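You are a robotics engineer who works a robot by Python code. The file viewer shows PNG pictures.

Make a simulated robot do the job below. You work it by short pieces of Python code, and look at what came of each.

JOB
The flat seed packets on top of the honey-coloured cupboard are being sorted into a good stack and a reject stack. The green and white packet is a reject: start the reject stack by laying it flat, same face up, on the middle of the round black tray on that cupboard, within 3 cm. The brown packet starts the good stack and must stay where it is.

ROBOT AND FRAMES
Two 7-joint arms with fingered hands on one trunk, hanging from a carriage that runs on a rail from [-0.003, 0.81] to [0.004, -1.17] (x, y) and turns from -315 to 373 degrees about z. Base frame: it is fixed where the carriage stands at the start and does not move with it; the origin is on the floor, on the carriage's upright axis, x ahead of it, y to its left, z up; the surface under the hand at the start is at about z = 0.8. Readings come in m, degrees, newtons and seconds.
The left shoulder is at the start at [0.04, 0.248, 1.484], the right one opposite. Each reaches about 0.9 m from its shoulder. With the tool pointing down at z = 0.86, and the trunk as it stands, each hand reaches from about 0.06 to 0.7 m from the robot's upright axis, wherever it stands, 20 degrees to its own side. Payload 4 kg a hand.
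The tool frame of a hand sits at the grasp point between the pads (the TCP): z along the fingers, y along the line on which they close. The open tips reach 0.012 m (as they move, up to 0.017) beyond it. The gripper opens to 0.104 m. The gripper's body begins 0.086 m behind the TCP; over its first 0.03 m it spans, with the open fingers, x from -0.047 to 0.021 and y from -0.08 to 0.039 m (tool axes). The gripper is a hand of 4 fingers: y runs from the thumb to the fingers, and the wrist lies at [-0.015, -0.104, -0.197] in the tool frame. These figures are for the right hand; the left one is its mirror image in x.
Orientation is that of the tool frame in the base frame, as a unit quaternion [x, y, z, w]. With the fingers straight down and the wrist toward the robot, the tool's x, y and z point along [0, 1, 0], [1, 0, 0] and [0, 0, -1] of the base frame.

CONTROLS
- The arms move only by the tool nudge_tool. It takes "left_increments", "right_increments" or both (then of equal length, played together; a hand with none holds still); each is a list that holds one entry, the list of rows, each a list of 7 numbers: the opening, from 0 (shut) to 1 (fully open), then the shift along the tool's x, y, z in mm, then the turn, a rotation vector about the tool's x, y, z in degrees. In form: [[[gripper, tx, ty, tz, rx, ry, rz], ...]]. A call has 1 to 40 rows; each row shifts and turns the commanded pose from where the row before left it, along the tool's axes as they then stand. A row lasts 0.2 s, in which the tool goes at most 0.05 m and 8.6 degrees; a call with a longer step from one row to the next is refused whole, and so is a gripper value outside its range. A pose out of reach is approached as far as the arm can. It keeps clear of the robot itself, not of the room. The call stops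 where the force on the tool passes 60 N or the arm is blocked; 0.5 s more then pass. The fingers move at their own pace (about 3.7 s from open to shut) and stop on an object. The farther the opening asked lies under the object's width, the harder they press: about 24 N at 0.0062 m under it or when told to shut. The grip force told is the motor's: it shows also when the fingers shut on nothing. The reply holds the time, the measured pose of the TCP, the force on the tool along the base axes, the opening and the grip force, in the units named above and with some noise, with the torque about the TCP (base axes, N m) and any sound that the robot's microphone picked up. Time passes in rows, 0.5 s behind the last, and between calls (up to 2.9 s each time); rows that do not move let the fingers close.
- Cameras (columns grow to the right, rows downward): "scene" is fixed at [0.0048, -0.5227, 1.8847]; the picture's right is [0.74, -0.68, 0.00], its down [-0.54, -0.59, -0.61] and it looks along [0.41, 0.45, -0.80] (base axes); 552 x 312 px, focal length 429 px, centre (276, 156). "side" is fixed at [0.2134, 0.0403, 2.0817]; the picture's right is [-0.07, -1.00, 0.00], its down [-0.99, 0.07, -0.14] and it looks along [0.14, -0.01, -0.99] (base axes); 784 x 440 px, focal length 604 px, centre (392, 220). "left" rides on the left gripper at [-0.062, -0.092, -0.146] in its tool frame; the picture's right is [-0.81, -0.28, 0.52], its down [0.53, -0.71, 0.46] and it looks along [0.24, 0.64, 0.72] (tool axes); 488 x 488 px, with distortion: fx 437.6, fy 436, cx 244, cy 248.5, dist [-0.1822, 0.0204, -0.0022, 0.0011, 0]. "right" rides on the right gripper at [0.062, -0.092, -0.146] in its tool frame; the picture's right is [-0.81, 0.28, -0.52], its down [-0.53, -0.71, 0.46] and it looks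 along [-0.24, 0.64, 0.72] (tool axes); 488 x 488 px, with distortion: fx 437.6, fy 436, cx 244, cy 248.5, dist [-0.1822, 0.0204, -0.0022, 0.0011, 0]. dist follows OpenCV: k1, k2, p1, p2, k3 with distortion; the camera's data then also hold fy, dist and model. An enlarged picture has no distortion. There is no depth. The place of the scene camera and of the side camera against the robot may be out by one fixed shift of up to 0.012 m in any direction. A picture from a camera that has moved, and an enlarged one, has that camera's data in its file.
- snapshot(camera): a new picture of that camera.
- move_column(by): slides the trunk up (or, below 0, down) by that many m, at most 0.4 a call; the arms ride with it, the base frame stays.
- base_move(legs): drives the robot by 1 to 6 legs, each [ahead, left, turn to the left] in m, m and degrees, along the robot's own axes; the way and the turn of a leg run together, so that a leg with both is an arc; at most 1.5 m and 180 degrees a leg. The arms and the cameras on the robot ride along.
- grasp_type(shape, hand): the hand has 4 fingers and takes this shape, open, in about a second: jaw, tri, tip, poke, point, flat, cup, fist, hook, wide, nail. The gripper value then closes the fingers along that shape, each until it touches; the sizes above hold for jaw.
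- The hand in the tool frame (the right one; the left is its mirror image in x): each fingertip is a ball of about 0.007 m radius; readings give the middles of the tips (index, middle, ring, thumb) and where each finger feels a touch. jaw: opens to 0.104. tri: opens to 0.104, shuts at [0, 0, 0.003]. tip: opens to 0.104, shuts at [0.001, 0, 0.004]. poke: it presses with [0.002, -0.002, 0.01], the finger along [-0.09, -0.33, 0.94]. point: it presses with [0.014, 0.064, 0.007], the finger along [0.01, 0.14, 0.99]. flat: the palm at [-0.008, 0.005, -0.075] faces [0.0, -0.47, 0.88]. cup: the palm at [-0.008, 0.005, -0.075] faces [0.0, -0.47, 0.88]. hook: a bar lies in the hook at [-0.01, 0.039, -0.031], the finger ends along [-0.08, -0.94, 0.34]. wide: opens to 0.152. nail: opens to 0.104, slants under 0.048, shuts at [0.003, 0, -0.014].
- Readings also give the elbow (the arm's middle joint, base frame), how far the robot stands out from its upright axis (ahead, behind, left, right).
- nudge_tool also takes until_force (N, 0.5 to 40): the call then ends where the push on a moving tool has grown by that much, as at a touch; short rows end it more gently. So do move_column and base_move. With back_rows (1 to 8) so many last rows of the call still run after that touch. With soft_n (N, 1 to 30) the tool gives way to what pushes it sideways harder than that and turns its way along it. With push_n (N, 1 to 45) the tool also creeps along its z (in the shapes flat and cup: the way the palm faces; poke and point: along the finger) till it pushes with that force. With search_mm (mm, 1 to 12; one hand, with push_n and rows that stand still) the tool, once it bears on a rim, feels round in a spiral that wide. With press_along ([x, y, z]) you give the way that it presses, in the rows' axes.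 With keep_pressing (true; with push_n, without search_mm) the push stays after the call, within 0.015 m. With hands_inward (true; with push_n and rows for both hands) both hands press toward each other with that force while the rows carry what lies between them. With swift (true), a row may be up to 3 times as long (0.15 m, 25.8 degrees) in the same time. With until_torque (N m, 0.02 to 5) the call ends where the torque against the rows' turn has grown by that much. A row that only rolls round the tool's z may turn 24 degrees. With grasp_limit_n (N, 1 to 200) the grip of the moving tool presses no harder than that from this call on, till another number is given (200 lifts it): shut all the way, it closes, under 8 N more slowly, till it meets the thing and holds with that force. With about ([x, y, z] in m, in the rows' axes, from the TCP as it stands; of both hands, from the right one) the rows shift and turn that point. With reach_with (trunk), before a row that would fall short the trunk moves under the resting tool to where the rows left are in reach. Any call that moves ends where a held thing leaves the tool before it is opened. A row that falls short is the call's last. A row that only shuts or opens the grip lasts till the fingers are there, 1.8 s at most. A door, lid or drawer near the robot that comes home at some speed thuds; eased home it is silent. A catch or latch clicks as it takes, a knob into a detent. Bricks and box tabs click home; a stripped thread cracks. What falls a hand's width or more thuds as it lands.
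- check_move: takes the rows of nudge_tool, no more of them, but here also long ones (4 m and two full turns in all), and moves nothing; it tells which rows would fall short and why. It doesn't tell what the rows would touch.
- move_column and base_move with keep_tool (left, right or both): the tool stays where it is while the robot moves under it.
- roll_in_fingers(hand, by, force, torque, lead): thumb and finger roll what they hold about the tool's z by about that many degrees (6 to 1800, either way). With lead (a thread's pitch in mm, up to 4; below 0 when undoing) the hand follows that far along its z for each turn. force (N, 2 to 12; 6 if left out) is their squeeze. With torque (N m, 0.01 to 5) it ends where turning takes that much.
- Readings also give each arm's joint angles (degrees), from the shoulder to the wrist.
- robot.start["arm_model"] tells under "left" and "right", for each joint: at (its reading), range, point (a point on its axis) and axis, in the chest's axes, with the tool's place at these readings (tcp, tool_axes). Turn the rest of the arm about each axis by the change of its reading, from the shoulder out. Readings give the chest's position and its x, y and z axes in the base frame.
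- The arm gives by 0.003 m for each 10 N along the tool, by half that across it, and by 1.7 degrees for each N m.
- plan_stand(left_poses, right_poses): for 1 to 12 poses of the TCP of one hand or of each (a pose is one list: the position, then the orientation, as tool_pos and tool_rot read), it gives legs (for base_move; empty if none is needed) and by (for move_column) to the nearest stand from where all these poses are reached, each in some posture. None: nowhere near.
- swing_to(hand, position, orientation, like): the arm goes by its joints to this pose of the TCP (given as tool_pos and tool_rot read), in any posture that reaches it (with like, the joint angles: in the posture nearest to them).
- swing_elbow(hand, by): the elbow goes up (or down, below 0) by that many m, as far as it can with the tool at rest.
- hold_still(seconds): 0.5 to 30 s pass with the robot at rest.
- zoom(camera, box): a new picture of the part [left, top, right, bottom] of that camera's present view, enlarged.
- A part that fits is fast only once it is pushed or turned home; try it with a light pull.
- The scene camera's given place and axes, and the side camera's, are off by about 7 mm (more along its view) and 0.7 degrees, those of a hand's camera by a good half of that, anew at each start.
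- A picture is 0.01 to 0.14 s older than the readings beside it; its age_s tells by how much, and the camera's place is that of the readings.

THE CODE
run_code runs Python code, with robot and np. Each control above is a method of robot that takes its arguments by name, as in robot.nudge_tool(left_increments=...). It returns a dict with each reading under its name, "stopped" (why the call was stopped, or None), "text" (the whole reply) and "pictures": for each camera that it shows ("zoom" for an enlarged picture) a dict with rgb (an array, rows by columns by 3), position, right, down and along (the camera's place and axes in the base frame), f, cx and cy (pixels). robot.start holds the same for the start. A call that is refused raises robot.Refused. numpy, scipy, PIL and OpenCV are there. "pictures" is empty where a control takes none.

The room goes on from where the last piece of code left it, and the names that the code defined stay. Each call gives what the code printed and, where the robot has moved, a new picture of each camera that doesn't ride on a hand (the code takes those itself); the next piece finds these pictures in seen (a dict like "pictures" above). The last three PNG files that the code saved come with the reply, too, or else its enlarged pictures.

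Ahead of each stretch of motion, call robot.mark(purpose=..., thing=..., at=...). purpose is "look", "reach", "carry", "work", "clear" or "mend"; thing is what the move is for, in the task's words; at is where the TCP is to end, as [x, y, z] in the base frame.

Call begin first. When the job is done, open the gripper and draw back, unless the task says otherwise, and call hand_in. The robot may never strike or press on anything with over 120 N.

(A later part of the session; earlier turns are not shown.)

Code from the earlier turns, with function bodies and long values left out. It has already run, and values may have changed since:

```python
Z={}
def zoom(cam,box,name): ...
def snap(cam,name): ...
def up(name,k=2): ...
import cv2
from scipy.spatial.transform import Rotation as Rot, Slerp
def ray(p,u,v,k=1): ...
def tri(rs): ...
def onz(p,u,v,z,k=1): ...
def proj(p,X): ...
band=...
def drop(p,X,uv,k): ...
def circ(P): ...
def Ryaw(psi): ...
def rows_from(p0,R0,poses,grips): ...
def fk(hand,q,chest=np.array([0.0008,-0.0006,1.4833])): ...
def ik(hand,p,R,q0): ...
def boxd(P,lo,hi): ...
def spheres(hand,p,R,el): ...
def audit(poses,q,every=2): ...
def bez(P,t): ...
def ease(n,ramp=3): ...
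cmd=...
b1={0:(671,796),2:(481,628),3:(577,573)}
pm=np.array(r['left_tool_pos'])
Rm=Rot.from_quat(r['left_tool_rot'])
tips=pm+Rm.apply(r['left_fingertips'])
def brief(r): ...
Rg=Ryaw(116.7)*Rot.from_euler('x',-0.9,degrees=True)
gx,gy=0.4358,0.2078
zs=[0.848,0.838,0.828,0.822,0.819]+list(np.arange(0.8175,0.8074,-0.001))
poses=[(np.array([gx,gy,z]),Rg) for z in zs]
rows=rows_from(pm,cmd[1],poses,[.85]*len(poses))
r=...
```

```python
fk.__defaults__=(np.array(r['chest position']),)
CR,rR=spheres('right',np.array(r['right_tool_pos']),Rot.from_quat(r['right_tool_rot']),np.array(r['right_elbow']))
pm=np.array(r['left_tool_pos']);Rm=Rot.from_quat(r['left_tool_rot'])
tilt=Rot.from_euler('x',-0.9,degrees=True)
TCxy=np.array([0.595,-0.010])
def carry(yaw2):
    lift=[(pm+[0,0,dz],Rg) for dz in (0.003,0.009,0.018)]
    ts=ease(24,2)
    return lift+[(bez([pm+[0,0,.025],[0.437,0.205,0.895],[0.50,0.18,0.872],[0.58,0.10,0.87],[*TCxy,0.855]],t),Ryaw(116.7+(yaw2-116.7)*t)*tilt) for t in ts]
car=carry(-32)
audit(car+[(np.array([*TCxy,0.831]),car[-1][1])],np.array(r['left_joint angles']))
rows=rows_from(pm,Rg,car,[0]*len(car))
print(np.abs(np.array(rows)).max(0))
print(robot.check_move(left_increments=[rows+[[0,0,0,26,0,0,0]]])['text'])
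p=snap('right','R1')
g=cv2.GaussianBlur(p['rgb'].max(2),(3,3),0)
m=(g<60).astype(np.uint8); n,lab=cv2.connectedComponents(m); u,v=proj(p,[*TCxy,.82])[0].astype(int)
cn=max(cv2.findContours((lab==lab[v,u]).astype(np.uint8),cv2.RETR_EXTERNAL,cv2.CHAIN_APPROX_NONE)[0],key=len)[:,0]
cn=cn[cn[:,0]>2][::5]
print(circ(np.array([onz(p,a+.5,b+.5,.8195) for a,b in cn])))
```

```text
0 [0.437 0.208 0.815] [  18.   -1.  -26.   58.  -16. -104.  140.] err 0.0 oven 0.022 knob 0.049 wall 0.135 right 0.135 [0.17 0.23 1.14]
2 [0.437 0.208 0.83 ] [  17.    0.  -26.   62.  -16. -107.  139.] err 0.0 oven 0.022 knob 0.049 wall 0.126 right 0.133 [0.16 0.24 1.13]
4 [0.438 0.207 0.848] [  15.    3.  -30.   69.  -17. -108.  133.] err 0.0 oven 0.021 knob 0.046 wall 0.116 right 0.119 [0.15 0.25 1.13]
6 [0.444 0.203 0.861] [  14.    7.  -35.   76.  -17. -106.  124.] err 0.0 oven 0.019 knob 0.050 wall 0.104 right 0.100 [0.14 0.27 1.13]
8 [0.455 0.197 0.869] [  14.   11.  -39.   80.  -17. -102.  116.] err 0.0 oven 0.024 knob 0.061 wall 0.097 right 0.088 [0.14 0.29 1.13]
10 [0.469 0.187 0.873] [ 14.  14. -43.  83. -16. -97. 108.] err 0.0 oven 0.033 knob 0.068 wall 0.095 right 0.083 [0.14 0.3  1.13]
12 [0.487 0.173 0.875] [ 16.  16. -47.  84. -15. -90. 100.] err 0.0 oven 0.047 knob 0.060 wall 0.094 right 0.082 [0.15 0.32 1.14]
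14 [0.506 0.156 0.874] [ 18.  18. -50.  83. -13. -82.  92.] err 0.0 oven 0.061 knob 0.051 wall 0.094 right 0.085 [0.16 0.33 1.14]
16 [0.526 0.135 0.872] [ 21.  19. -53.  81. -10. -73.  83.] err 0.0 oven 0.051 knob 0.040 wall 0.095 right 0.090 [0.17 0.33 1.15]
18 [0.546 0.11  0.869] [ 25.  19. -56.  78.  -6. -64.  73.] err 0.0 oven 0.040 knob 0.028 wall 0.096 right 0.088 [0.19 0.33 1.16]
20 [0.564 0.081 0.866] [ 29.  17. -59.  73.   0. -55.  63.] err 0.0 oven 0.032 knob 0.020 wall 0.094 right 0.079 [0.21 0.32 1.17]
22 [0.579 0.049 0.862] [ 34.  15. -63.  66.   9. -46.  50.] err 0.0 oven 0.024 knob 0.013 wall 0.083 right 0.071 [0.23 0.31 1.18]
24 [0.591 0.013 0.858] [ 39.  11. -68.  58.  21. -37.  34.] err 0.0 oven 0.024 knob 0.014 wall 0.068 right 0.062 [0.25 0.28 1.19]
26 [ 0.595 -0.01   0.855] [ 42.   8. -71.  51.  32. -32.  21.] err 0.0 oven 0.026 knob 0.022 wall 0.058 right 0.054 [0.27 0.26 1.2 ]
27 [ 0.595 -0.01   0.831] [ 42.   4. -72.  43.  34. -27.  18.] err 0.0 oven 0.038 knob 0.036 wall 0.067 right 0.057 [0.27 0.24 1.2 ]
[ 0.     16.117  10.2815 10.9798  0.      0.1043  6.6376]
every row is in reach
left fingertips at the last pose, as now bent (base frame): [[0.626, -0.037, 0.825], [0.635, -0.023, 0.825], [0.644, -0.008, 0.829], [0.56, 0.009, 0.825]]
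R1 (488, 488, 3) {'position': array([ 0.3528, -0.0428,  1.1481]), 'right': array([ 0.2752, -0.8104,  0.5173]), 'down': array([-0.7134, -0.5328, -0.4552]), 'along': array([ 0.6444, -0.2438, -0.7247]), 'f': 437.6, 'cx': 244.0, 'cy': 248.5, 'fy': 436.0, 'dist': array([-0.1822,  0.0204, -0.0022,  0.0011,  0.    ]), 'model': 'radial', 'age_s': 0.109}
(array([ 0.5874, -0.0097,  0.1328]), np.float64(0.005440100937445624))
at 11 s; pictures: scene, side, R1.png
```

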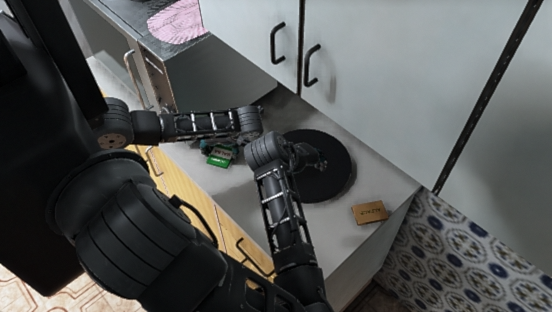

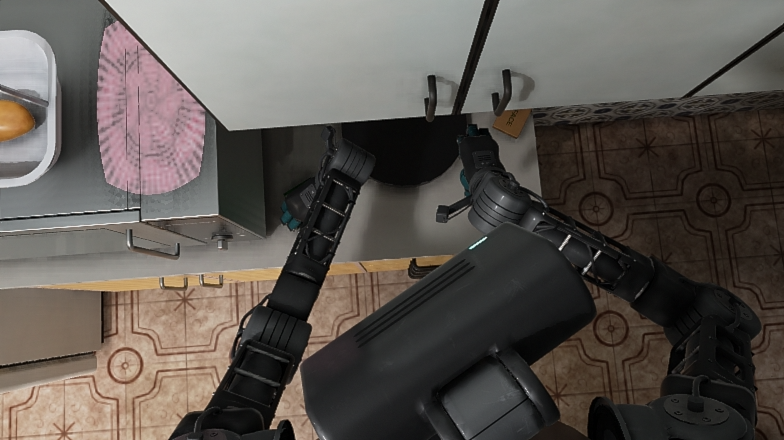

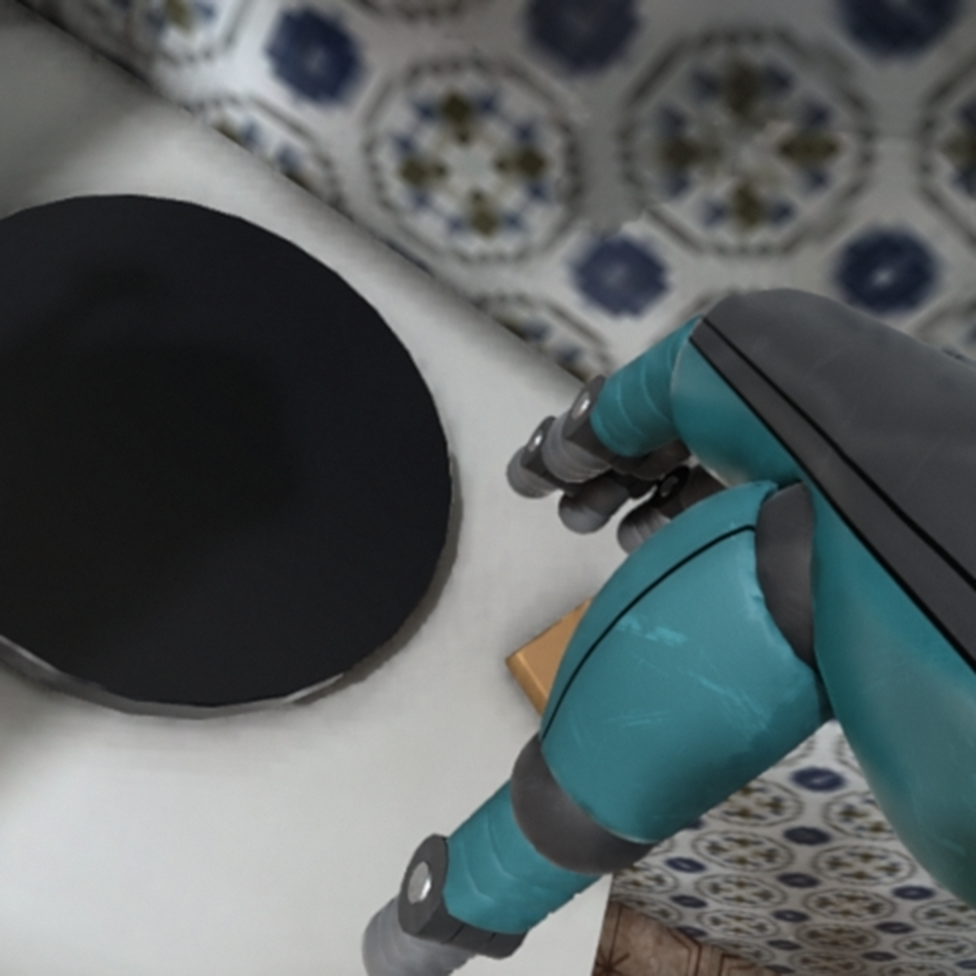

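```python
TCxy=np.array([0.593,-0.010])
lift=[(pm+[0,0,dz],Rg) for dz in (0.003,0.009,0.017)]
car=lift+[(bez([pm+[0,0,.022],[0.437,0.203,0.895],[0.50,0.165,0.872],[0.572,0.075,0.87],[*TCxy,0.853]],t),Ryaw(116.7+(-32-116.7)*t)*tilt) for t in ease(24,2)]
audit(car,np.array(r['left_joint angles']),4)
rows=rows_from(pm,Rg,car,[0]*len(car))
c=robot.check_move(left_increments=[rows]); print(c['text'])
if c['text'].startswith('every row'):
    robot.mark(purpose='carry',thing='green and white packet',at=[0.593,-0.010,0.832])
    r=robot.nudge_tool(left_increments=[rows]); brief(r)
    snap('left','L4'); snap('right','R4')
```

```text
0 [0.437 0.208 0.815] [  18.   -1.  -26.   58.  -16. -104.  140.] err 0.0 oven 0.022 knob 0.049 wall 0.135 right 0.135 [0.17 0.23 1.14]
4 [0.438 0.207 0.846] [  15.    3.  -30.   69.  -17. -108.  133.] err 0.0 oven 0.022 knob 0.047 wall 0.119 right 0.120 [0.15 0.25 1.13]
8 [0.455 0.192 0.868] [  14.   10.  -40.   80.  -17. -102.  116.] err 0.0 oven 0.028 knob 0.065 wall 0.098 right 0.085 [0.14 0.29 1.13]
12 [0.486 0.163 0.874] [ 16.  15. -48.  83. -15. -90. 100.] err 0.0 oven 0.057 knob 0.065 wall 0.095 right 0.074 [0.15 0.31 1.13]
16 [0.523 0.121 0.872] [ 22.  17. -54.  81. -11. -74.  84.] err 0.0 oven 0.058 knob 0.046 wall 0.095 right 0.078 [0.17 0.32 1.15]
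20 [0.56  0.068 0.865] [ 29.  16. -60.  73.  -1. -56.  64.] err 0.0 oven 0.041 knob 0.028 wall 0.096 right 0.068 [0.21 0.31 1.16]
24 [0.588 0.008 0.856] [ 39.  11. -68.  58.  21. -37.  35.] err 0.0 oven 0.027 knob 0.017 wall 0.070 right 0.059 [0.25 0.28 1.19]
26 [ 0.593 -0.01   0.853] [ 42.   8. -72.  51.  32. -31.  22.] err 0.0 oven 0.026 knob 0.021 wall 0.060 right 0.055 [0.27 0.26 1.2 ]
every row is in reach
left fingertips at the last pose, as now bent (base frame): [[0.623, -0.037, 0.849], [0.632, -0.023, 0.849], [0.641, -0.008, 0.853], [0.558, 0.01, 0.848]]
stopped None
time: 16.7
left_tool_pos: [0.5909, -0.0092, 0.8517]
left_tool_rot: [0.875, 0.484, 0.004, 0.005]
left_ft_force: [-0.1, 0.5, -0.1]
left_ft_torque: [-0.01, -0.02, -0.01]
left_finger_gap: 0.0638
left_grip_force: 7.7
left_shape: jaw
left_fingertips: [[-0.0057, 0.0397, 0.003], [0.0108, 0.0389, 0.0042], [0.0281, 0.0401, -0.0004], [-0.0004, -0.0384, 0.0031]]
left_touch: [[-0.0052, 0.0346, 0.0041], [0.0109, 0.035, 0.0037], [0.0283, 0.0344, 0.0005], [0.0002, -0.0338, 0.0033]]
left_joint angles: [41.9, 8.0, -71.4, 51.1, 31.9, -31.7, 21.3]
left_elbow: [0.2665, 0.2628, 1.2015]
left joints allow a turn about the tool's z of: [10.0, -60.0]
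trunk travel left (down, up): [-0.557, 0.206]
chest position: [-0.0006, 0.0005, 1.434]
L4 (488, 488, 3) {'position': array([ 0.4783, -0.0137,  0.9965]), 'right': array([-0.6561, -0.5437, -0.5234]), 'down': array([-0.3155,  0.8276, -0.4643]), 'along': array([ 0.6856, -0.1395, -0.7145]), 'f': 437.6, 'cx': 244.0, 'cy': 248.5, 'fy': 436.0, 'dist': array([-0.1822,  0.0204, -0.0022,  0.0011,  0.    ]), 'model': 'radial', 'age_s': 0.116}
R4 (488, 488, 3) {'position': array([ 0.3526, -0.0426,  1.1481]), 'right': array([ 0.2753, -0.8104,  0.5172]), 'down': array([-0.7134, -0.5328, -0.4552]), 'along': array([ 0.6444, -0.2437, -0.7248]), 'f': 437.6, 'cx': 244.0, 'cy': 248.5, 'fy': 436.0, 'dist': array([-0.1822,  0.0204, -0.0022,  0.0011,  0.    ]), 'model': 'radial', 'age_s': 0.115}
at 17 s; pictures: scene, side, L4.png, R4.png
```

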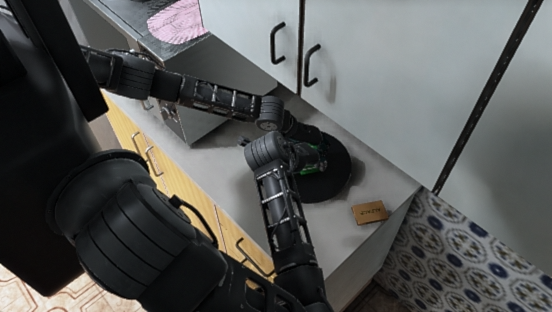

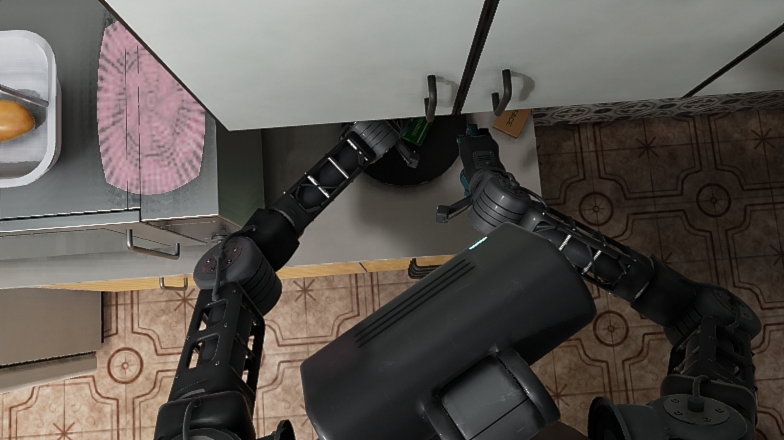

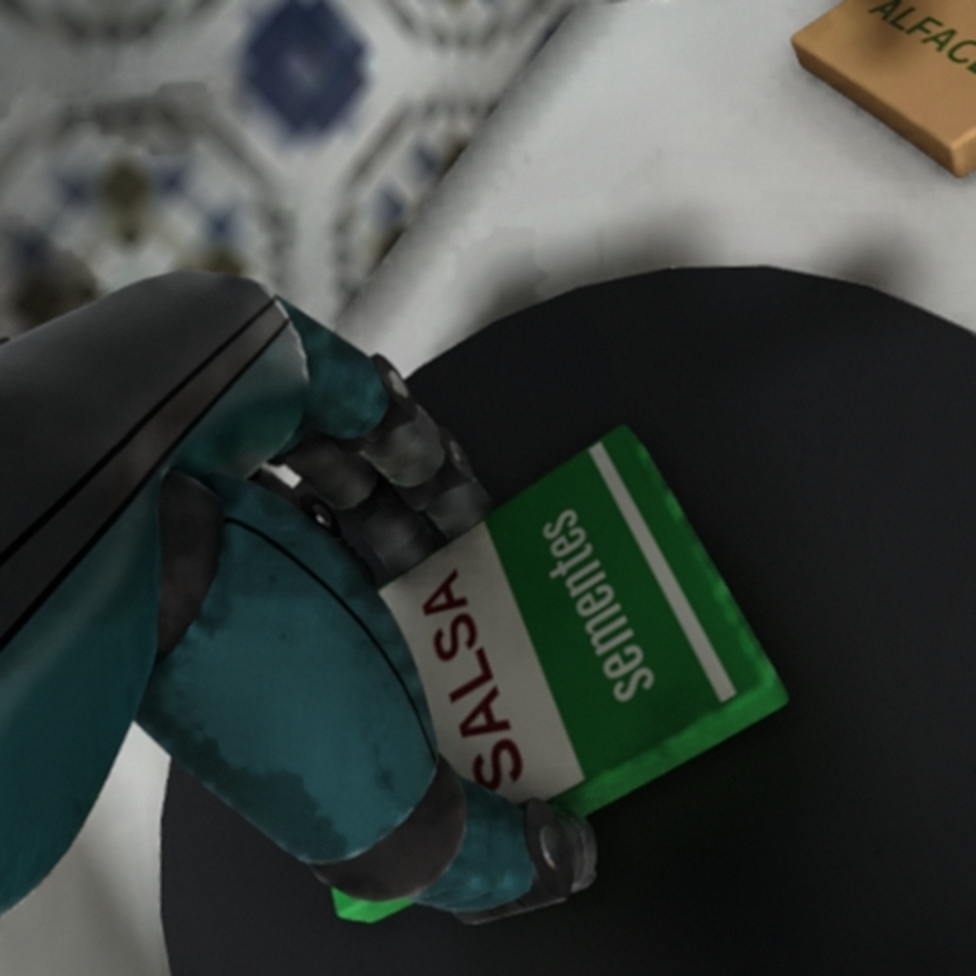

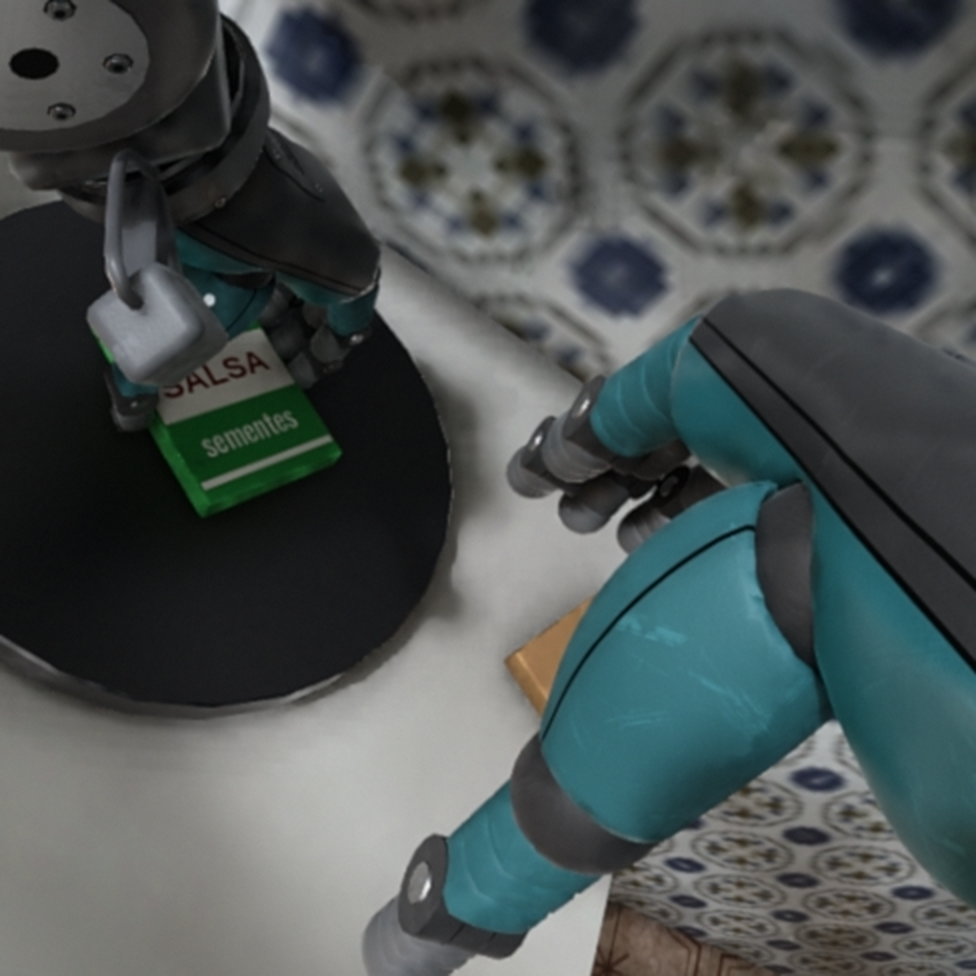

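```python
cf=circ(np.array([onz(Z['L4'],*q,.8195,2) for q in [(412,374),(490,322),(578,287),(670,267),(765,265),(862,283),(960,326),(168,770),(160,850),(170,970)]])); print(cf)
pm=np.array(r['left_tool_pos']); Rp=car[-1][1]
tgt=(cf[0][:2]+2*np.array([0.594,-0.010]))/3; print(tgt)
if np.linalg.norm(tgt-TCxy)<0.006:
    zs=[0.846,0.841,0.838]+list(np.arange(0.8365,0.8264,-0.001))
    poses=[(np.array([*tgt,z]),Rp) for z in zs]
    robot.mark(purpose='carry',thing='green and white packet',at=[float(tgt[0]),float(tgt[1]),0.832])
    r=robot.nudge_tool(left_increments=[rows_from(pm,Rp,poses,[0]*len(poses))],until_force=2.0); brief(r)
    snap('left','L5'); snap('right','R5')
```

```text
(array([ 0.5941, -0.0066,  0.1349]), np.float64(0.000724777340400995))
[ 0.594  -0.0089]
stopped stopped in row 8 (left hand): the force on the tool changed by as much as was asked; the commanded pose now lies on the row's line, as far along as the tool got
time: 18.8
left_tool_pos: [0.5965, -0.0102, 0.8336]
left_tool_rot: [0.875, 0.485, 0.005, 0.006]
left_ft_force: [0.4, -0.3, 0.5]
left_ft_torque: [0.03, 0.0, 0.0]
left_finger_gap: 0.0647
left_grip_force: 7.9
left_shape: jaw
left_fingertips: [[-0.0057, 0.0397, 0.003], [0.0108, 0.0389, 0.0042], [0.0281, 0.0401, -0.0004], [-0.0016, -0.0394, 0.0022]]
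left_touch: [[-0.0058, 0.0355, 0.0035], [0.0117, 0.0349, 0.0039], [0.0276, 0.0335, 0.0], [-0.0013, -0.0339, 0.0024]]
left_joint angles: [42.1, 4.8, -71.7, 43.9, 34.2, -27.8, 18.2]
left_elbow: [0.2669, 0.2453, 1.2017]
left joints allow a turn about the tool's z of: [0.0, -60.0]
trunk travel left (down, up): [-0.557, 0.206]
chest position: [-0.0005, 0.0005, 1.434]
stopped in row 8 (left hand): the force on the tool changed by as much as was asked; the commanded pose now lies on the row's line, as far along as the tool got
L5 (488, 488, 3) {'position': array([ 0.4821, -0.0136,  0.98  ]), 'right': array([-0.657 , -0.5445, -0.5215]), 'down': array([-0.3172,  0.8272, -0.4639]), 'along': array([ 0.6839, -0.1394, -0.7161]), 'f': 437.6, 'cx': 244.0, 'cy': 248.5, 'fy': 436.0, 'dist': array([-0.1822,  0.0204, -0.0022,  0.0011,  0.    ]), 'model': 'radial', 'age_s': 0.113}
R5 (488, 488, 3) {'position': array([ 0.3527, -0.0427,  1.1481]), 'right': array([ 0.2753, -0.8104,  0.5172]), 'down': array([-0.7134, -0.5328, -0.4551]), 'along': array([ 0.6444, -0.2438, -0.7248]), 'f': 437.6, 'cx': 244.0, 'cy': 248.5, 'fy': 436.0, 'dist': array([-0.1822,  0.0204, -0.0022,  0.0011,  0.    ]), 'model': 'radial', 'age_s': 0.112}
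at 19 s; pictures: scene, side, L5.png, R5.png
```

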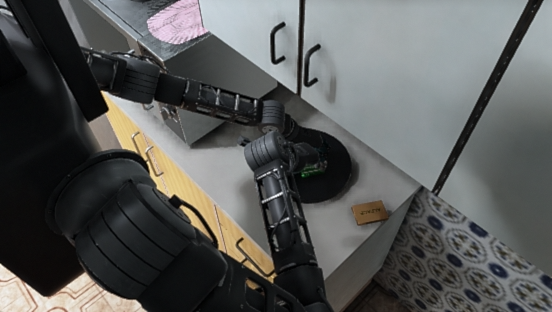

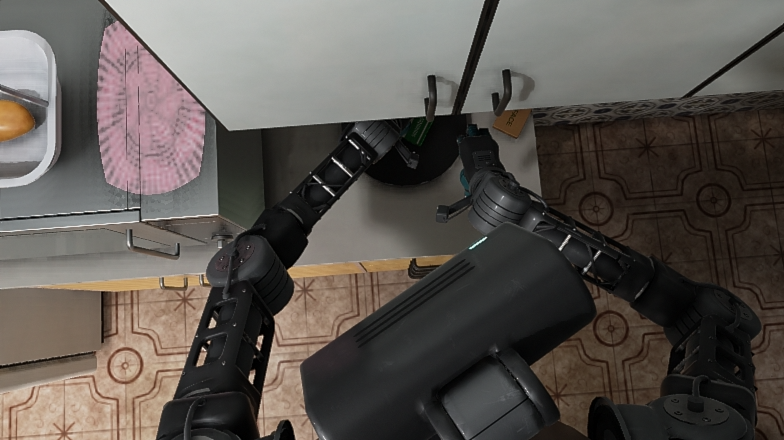

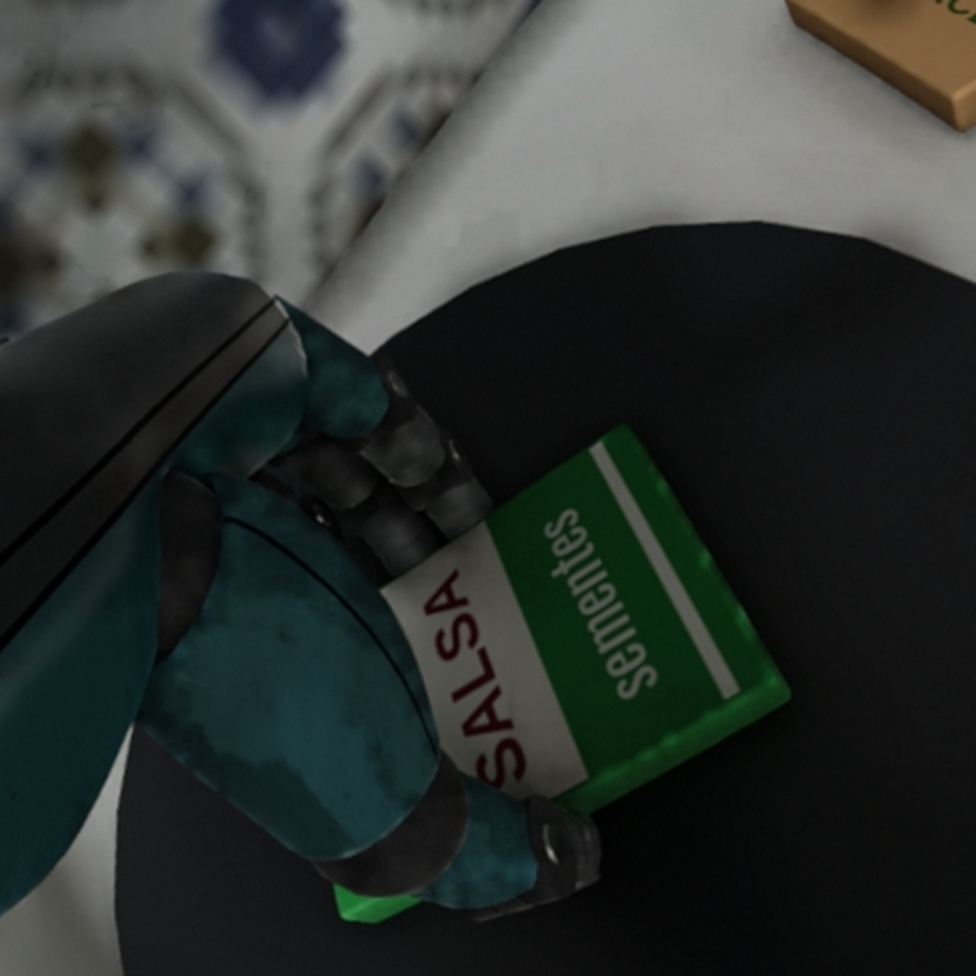

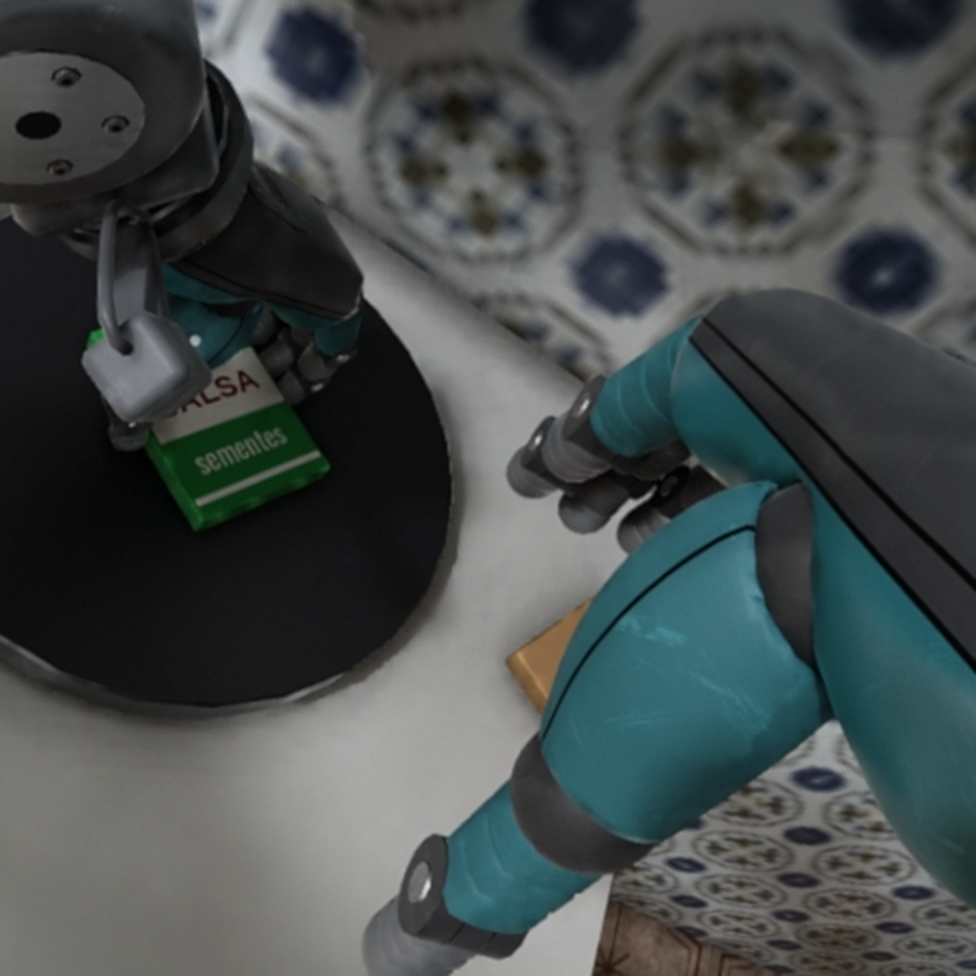

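```python
pm=np.array(r['left_tool_pos'])
E=np.array([0.44,0.06,0.93])
ret=[(pm+[0,0,dz],Rp) for dz in (0.005,0.015)]+[(bez([pm+[0,0,.022],[0.585,-0.008,0.885],[0.50,0.02,0.90],E],t),Rp) for t in ease(9,2)]
q=np.array(r['left_joint angles']); audit(ret,q,1)
worst=1
for p,R in ret:
    q,e=ik('left',p,R,q); C,rr=spheres('left',p,R,fk('left',q)[2][3])
    worst=min(worst,(boxd(C,[.365,.295,.8],[.8,.9,1.17])-rr).min(),(np.linalg.norm(C[:,None]-CR[None],axis=2)-rr[:,None]-rR[None]).min())
rows=[[.9,0,0,0,0,0,0]]+rows_from(pm,Rp,ret,[.9,.9]+[1]*(len(ret)-2))
c=robot.check_move(left_increments=[rows]); print(worst,c['text'])
if worst>0.018 and c['text'].startswith('every row'):
    robot.mark(purpose='clear',thing='green and white packet',at=[float(x) for x in E])
    r=robot.nudge_tool(left_increments=[rows]); brief(r)
    snap('left','L6'); snap('right','R6'); zoom('scene',[260,110,430,250],'sc6')
```

```text
0 [ 0.596 -0.01   0.839] [ 42.   5. -72.  45.  34. -28.  19.] err 0.0 oven 0.035 knob 0.032 wall 0.063 right 0.055 [0.27 0.25 1.2 ]
1 [ 0.596 -0.01   0.849] [ 42.   7. -71.  48.  33. -30.  20.] err 0.0 oven 0.029 knob 0.026 wall 0.060 right 0.054 [0.27 0.26 1.2 ]
2 [ 0.594 -0.01   0.86 ] [ 42.   9. -71.  53.  32. -33.  22.] err 0.0 oven 0.024 knob 0.019 wall 0.057 right 0.054 [0.27 0.27 1.2 ]
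3 [ 0.586 -0.007  0.869] [ 41.  11. -71.  58.  30. -35.  24.] err 0.0 oven 0.020 knob 0.013 wall 0.057 right 0.055 [0.26 0.28 1.2 ]
4 [ 0.569 -0.002  0.879] [ 39.  15. -70.  66.  27. -38.  27.] err 0.0 oven 0.015 knob 0.002 wall 0.061 right 0.063 [0.25 0.3  1.19]
5 [0.548 0.006 0.888] [ 37.  19. -70.  74.  24. -41.  30.] err 0.0 oven 0.013 knob -0.002 wall 0.066 right 0.071 [0.24 0.33 1.19]
6 [0.524 0.016 0.897] [ 35.  23. -69.  82.  22. -44.  32.] err 0.0 oven 0.018 knob -0.000 wall 0.068 right 0.076 [0.23 0.35 1.19]
7 [0.498 0.028 0.906] [ 32.  27. -69.  90.  20. -47.  35.] err 0.0 oven 0.022 knob 0.003 wall 0.063 right 0.068 [0.21 0.37 1.19]
8 [0.471 0.042 0.916] [ 30.  32. -68.  97.  18. -49.  37.] err 0.0 oven 0.032 knob 0.010 wall 0.065 right 0.066 [0.19 0.4  1.19]
9 [0.45  0.054 0.925] [ 28.  36. -68. 103.  16. -50.  38.] err 0.0 oven 0.037 knob 0.015 wall 0.069 right 0.070 [0.18 0.41 1.19]
10 [0.44 0.06 0.93] [ 27.  38. -68. 106.  16. -51.  39.] err 0.0 oven 0.041 knob 0.020 wall 0.073 right 0.074 [0.17 0.42 1.2 ]
0.013452543517363483 every row is in reach
left fingertips at the last pose, as now bent (base frame): [[0.47, 0.034, 0.928], [0.479, 0.048, 0.928], [0.488, 0.063, 0.932], [0.404, 0.081, 0.928]]
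at 19 s; pictures: scene, side
```

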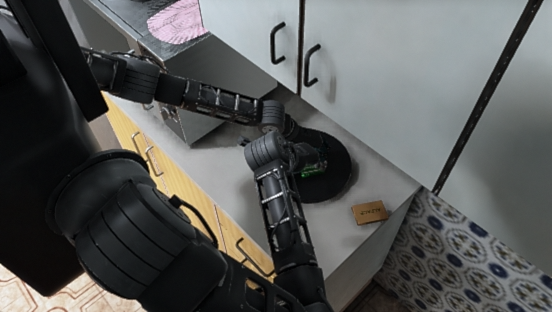

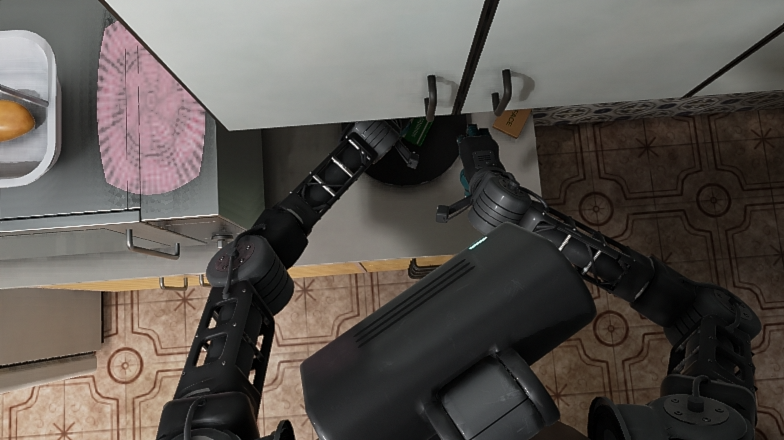

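```python
E=np.array([0.43,0.03,0.90])
ret=[(pm+[0,0,dz],Rp) for dz in (0.005,0.015)]+[(bez([pm+[0,0,.022],[0.585,-0.012,0.868],[0.48,-0.005,0.862],E],t),Rp) for t in ease(9,2)]
q=np.array(r['left_joint angles']); audit(ret,q,1)
worst=1
for p,R in ret:
    q,e=ik('left',p,R,q); C,rr=spheres('left',p,R,fk('left',q)[2][3])
    worst=min(worst,(boxd(C,[.365,.295,.8],[.8,.9,1.17])-rr).min(),(np.linalg.norm(C[:,None]-CR[None],axis=2)-rr[:,None]-rR[None]).min())
rows=[[.9,0,0,0,0,0,0]]+rows_from(pm,Rp,ret,[.9,.9]+[1]*(len(ret)-2))
c=robot.check_move(left_increments=[rows]); print(worst,c['text'])
if worst>0.018 and c['text'].startswith('every row'):
    robot.mark(purpose='clear',thing='green and white packet',at=[float(x) for x in E])
    r=robot.nudge_tool(left_increments=[rows]); brief(r)
    snap('left','L6'); snap('right','R6'); zoom('scene',[260,110,430,250],'sc6')
```

```text
0 [ 0.596 -0.01   0.839] [ 42.   5. -72.  45.  34. -28.  19.] err 0.0 oven 0.035 knob 0.032 wall 0.063 right 0.055 [0.27 0.25 1.2 ]
1 [ 0.596 -0.01   0.849] [ 42.   7. -71.  48.  33. -30.  20.] err 0.0 oven 0.029 knob 0.026 wall 0.060 right 0.054 [0.27 0.26 1.2 ]
2 [ 0.594 -0.01   0.857] [ 42.   8. -71.  52.  32. -32.  21.] err 0.0 oven 0.025 knob 0.021 wall 0.059 right 0.054 [0.27 0.27 1.2 ]
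3 [ 0.584 -0.01   0.86 ] [ 41.  10. -71.  56.  29. -34.  24.] err 0.0 oven 0.024 knob 0.017 wall 0.063 right 0.056 [0.26 0.28 1.2 ]
4 [ 0.565 -0.009  0.863] [ 39.  13. -70.  63.  26. -36.  27.] err 0.0 oven 0.025 knob 0.012 wall 0.071 right 0.062 [0.25 0.29 1.19]
5 [ 0.541 -0.006  0.866] [ 36.  16. -70.  70.  22. -39.  31.] err 0.0 oven 0.026 knob 0.011 wall 0.084 right 0.063 [0.24 0.31 1.18]
6 [ 0.514 -0.001  0.87 ] [ 33.  19. -69.  77.  18. -42.  34.] err 0.0 oven 0.035 knob 0.018 wall 0.096 right 0.064 [0.22 0.33 1.18]
7 [0.485 0.006 0.876] [ 30.  23. -69.  85.  15. -45.  36.] err 0.0 oven 0.043 knob 0.022 wall 0.096 right 0.063 [0.2  0.35 1.17]
8 [0.458 0.015 0.885] [ 27.  27. -69.  92.  12. -47.  38.] err 0.0 oven 0.052 knob 0.031 wall 0.099 right 0.060 [0.19 0.37 1.17]
9 [0.439 0.025 0.894] [ 25.  30. -69.  98.  11. -49.  40.] err 0.0 oven 0.061 knob 0.037 wall 0.101 right 0.063 [0.18 0.39 1.17]
10 [0.43 0.03 0.9 ] [ 24.  32. -68. 100.  11. -50.  40.] err 0.0 oven 0.063 knob 0.038 wall 0.102 right 0.066 [0.17 0.39 1.17]
0.02424212036326237 every row is in reach
left fingertips at the last pose, as now bent (base frame): [[0.459, 0.004, 0.898], [0.468, 0.018, 0.898], [0.477, 0.033, 0.902], [0.394, 0.051, 0.897]]
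stopped None
time: 22.3
left_tool_pos: [0.4294, 0.0284, 0.9]
left_tool_rot: [0.875, 0.485, 0.005, 0.006]
left_ft_force: [-0.8, 0.4, -0.3]
left_ft_torque: [0.0, 0.01, -0.02]
left_finger_gap: 0.1029
left_grip_force: 0.0
left_shape: jaw
left_fingertips: [[-0.0059, 0.0555, 0.003], [0.011, 0.0587, 0.0037], [0.0274, 0.0597, -0.0005], [0.0002, -0.0594, 0.0021]]
left_joint angles: [24.0, 31.5, -68.2, 100.5, 10.5, -50.2, 40.2]
left_elbow: [0.1703, 0.3931, 1.1718]
left joints allow a turn about the tool's z of: [180.0, -90.0]
trunk travel left (down, up): [-0.557, 0.206]
chest position: [-0.0004, 0.0004, 1.4337]
L6 (488, 488, 3) {'position': array([0.3165, 0.0254, 1.0462]), 'right': array([-0.6559, -0.5445, -0.5228]), 'down': array([-0.3162,  0.8271, -0.4647]), 'along': array([ 0.6854, -0.1395, -0.7147]), 'f': 437.6, 'cx': 244.0, 'cy': 248.5, 'fy': 436.0, 'dist': array([-0.1822,  0.0204, -0.0022,  0.0011,  0.    ]), 'model': 'radial', 'age_s': 0.097}
R6 (488, 488, 3) {'position': array([ 0.3528, -0.043 ,  1.1481]), 'right': array([ 0.2752, -0.8104,  0.5173]), 'down': array([-0.7134, -0.5328, -0.4552]), 'along': array([ 0.6444, -0.2438, -0.7247]), 'f': 437.6, 'cx': 244.0, 'cy': 248.5, 'fy': 436.0, 'dist': array([-0.1822,  0.0204, -0.0022,  0.0011,  0.    ]), 'model': 'radial', 'age_s': 0.096}
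sc6 (312, 552, 3) {'position': array([ 0.0048, -0.5227,  1.8847]), 'right': array([ 0.7356, -0.6774,  0.    ]), 'down': array([-0.539 , -0.5853, -0.6057]), 'along': array([ 0.4103,  0.4456, -0.7957]), 'f': 955.2, 'cx': 122.2, 'cy': 102.5, 'age_s': 0.125}
at 22 s; pictures: scene, side, L6.png, R6.png, sc6.png
```

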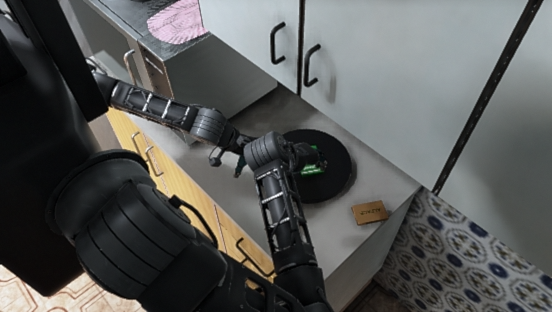

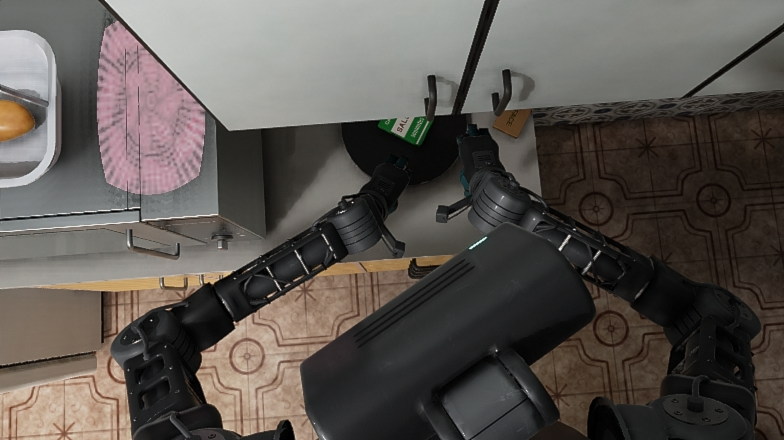

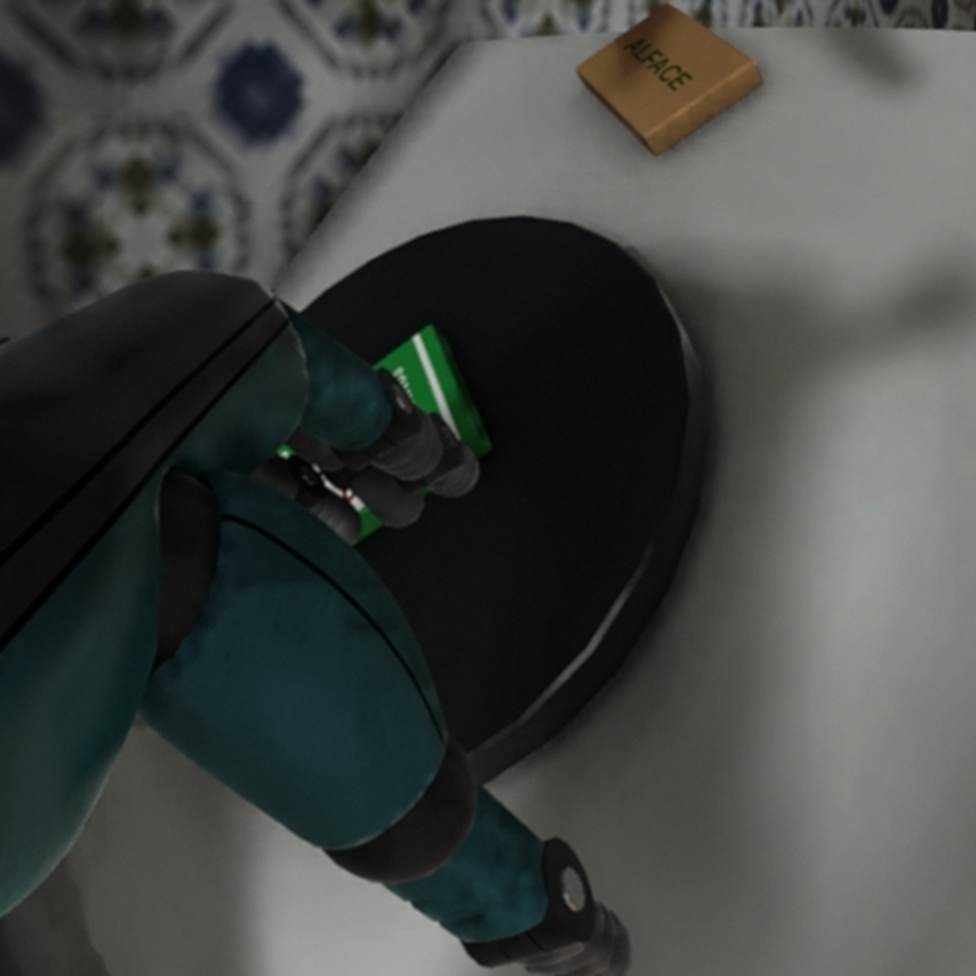

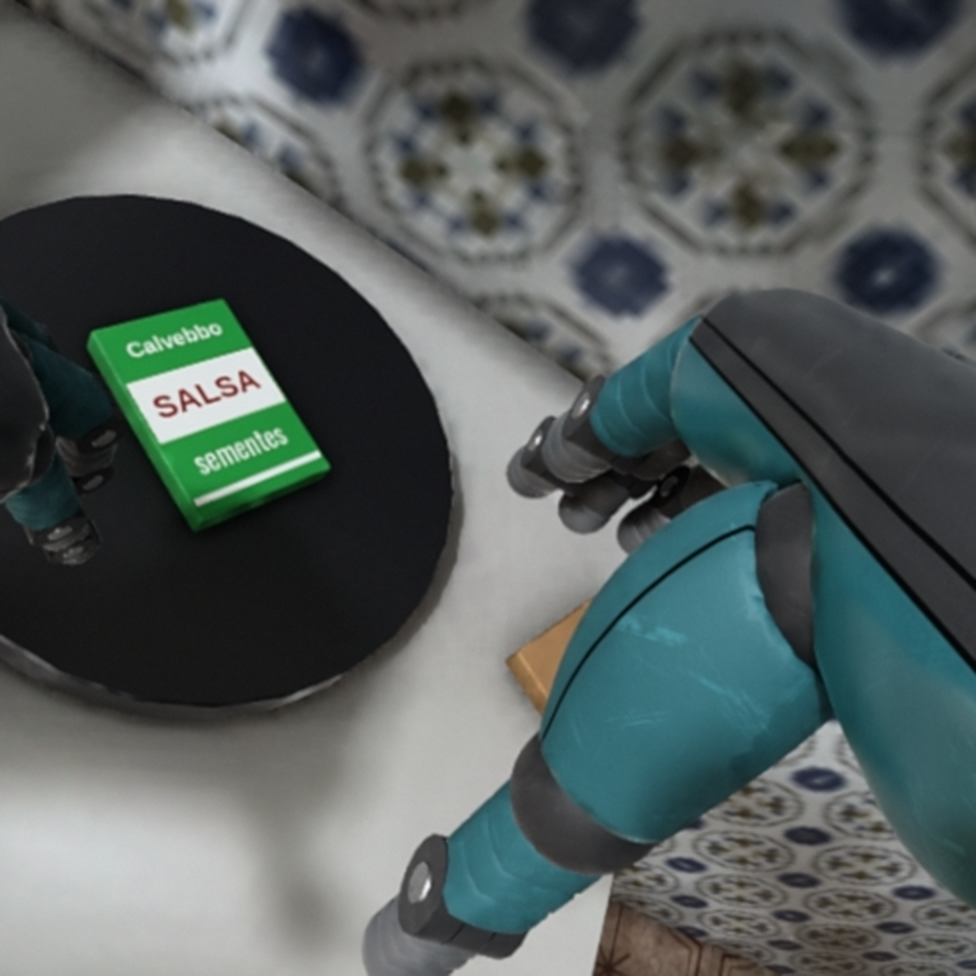

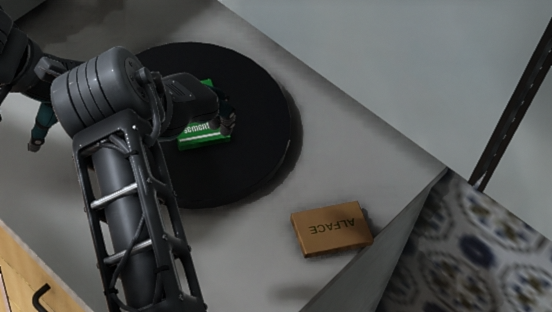

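```python
P=np.array([onz(Z['R6'],*q,.832,2) for q in [(92,332),(223,298),(328,461),(199,517)]])
cf=circ(np.array([onz(Z['R6'],*q,.8205,2) for q in [(0,218),(55,200),(125,195),(240,217),(352,287),(410,355),(448,440),(451,515),(418,608),(350,671),(285,697),(210,706),(135,699),(60,672)]]))
print(P.mean(0),np.linalg.norm(P-np.roll(P,1,0),axis=1),cf,np.linalg.norm(P.mean(0)[:2]-cf[0][:2]))
```

```text
[ 0.5931 -0.013   0.832 ] [0.0963 0.0686 0.0958 0.0695] (array([ 0.5887, -0.0101,  0.1327]), np.float64(0.0009583016924180343)) 0.0052878107210036105
at 22 s; pictures: none, as the robot has not moved
```

Request:
hand_in()

```text
Handed in.
```

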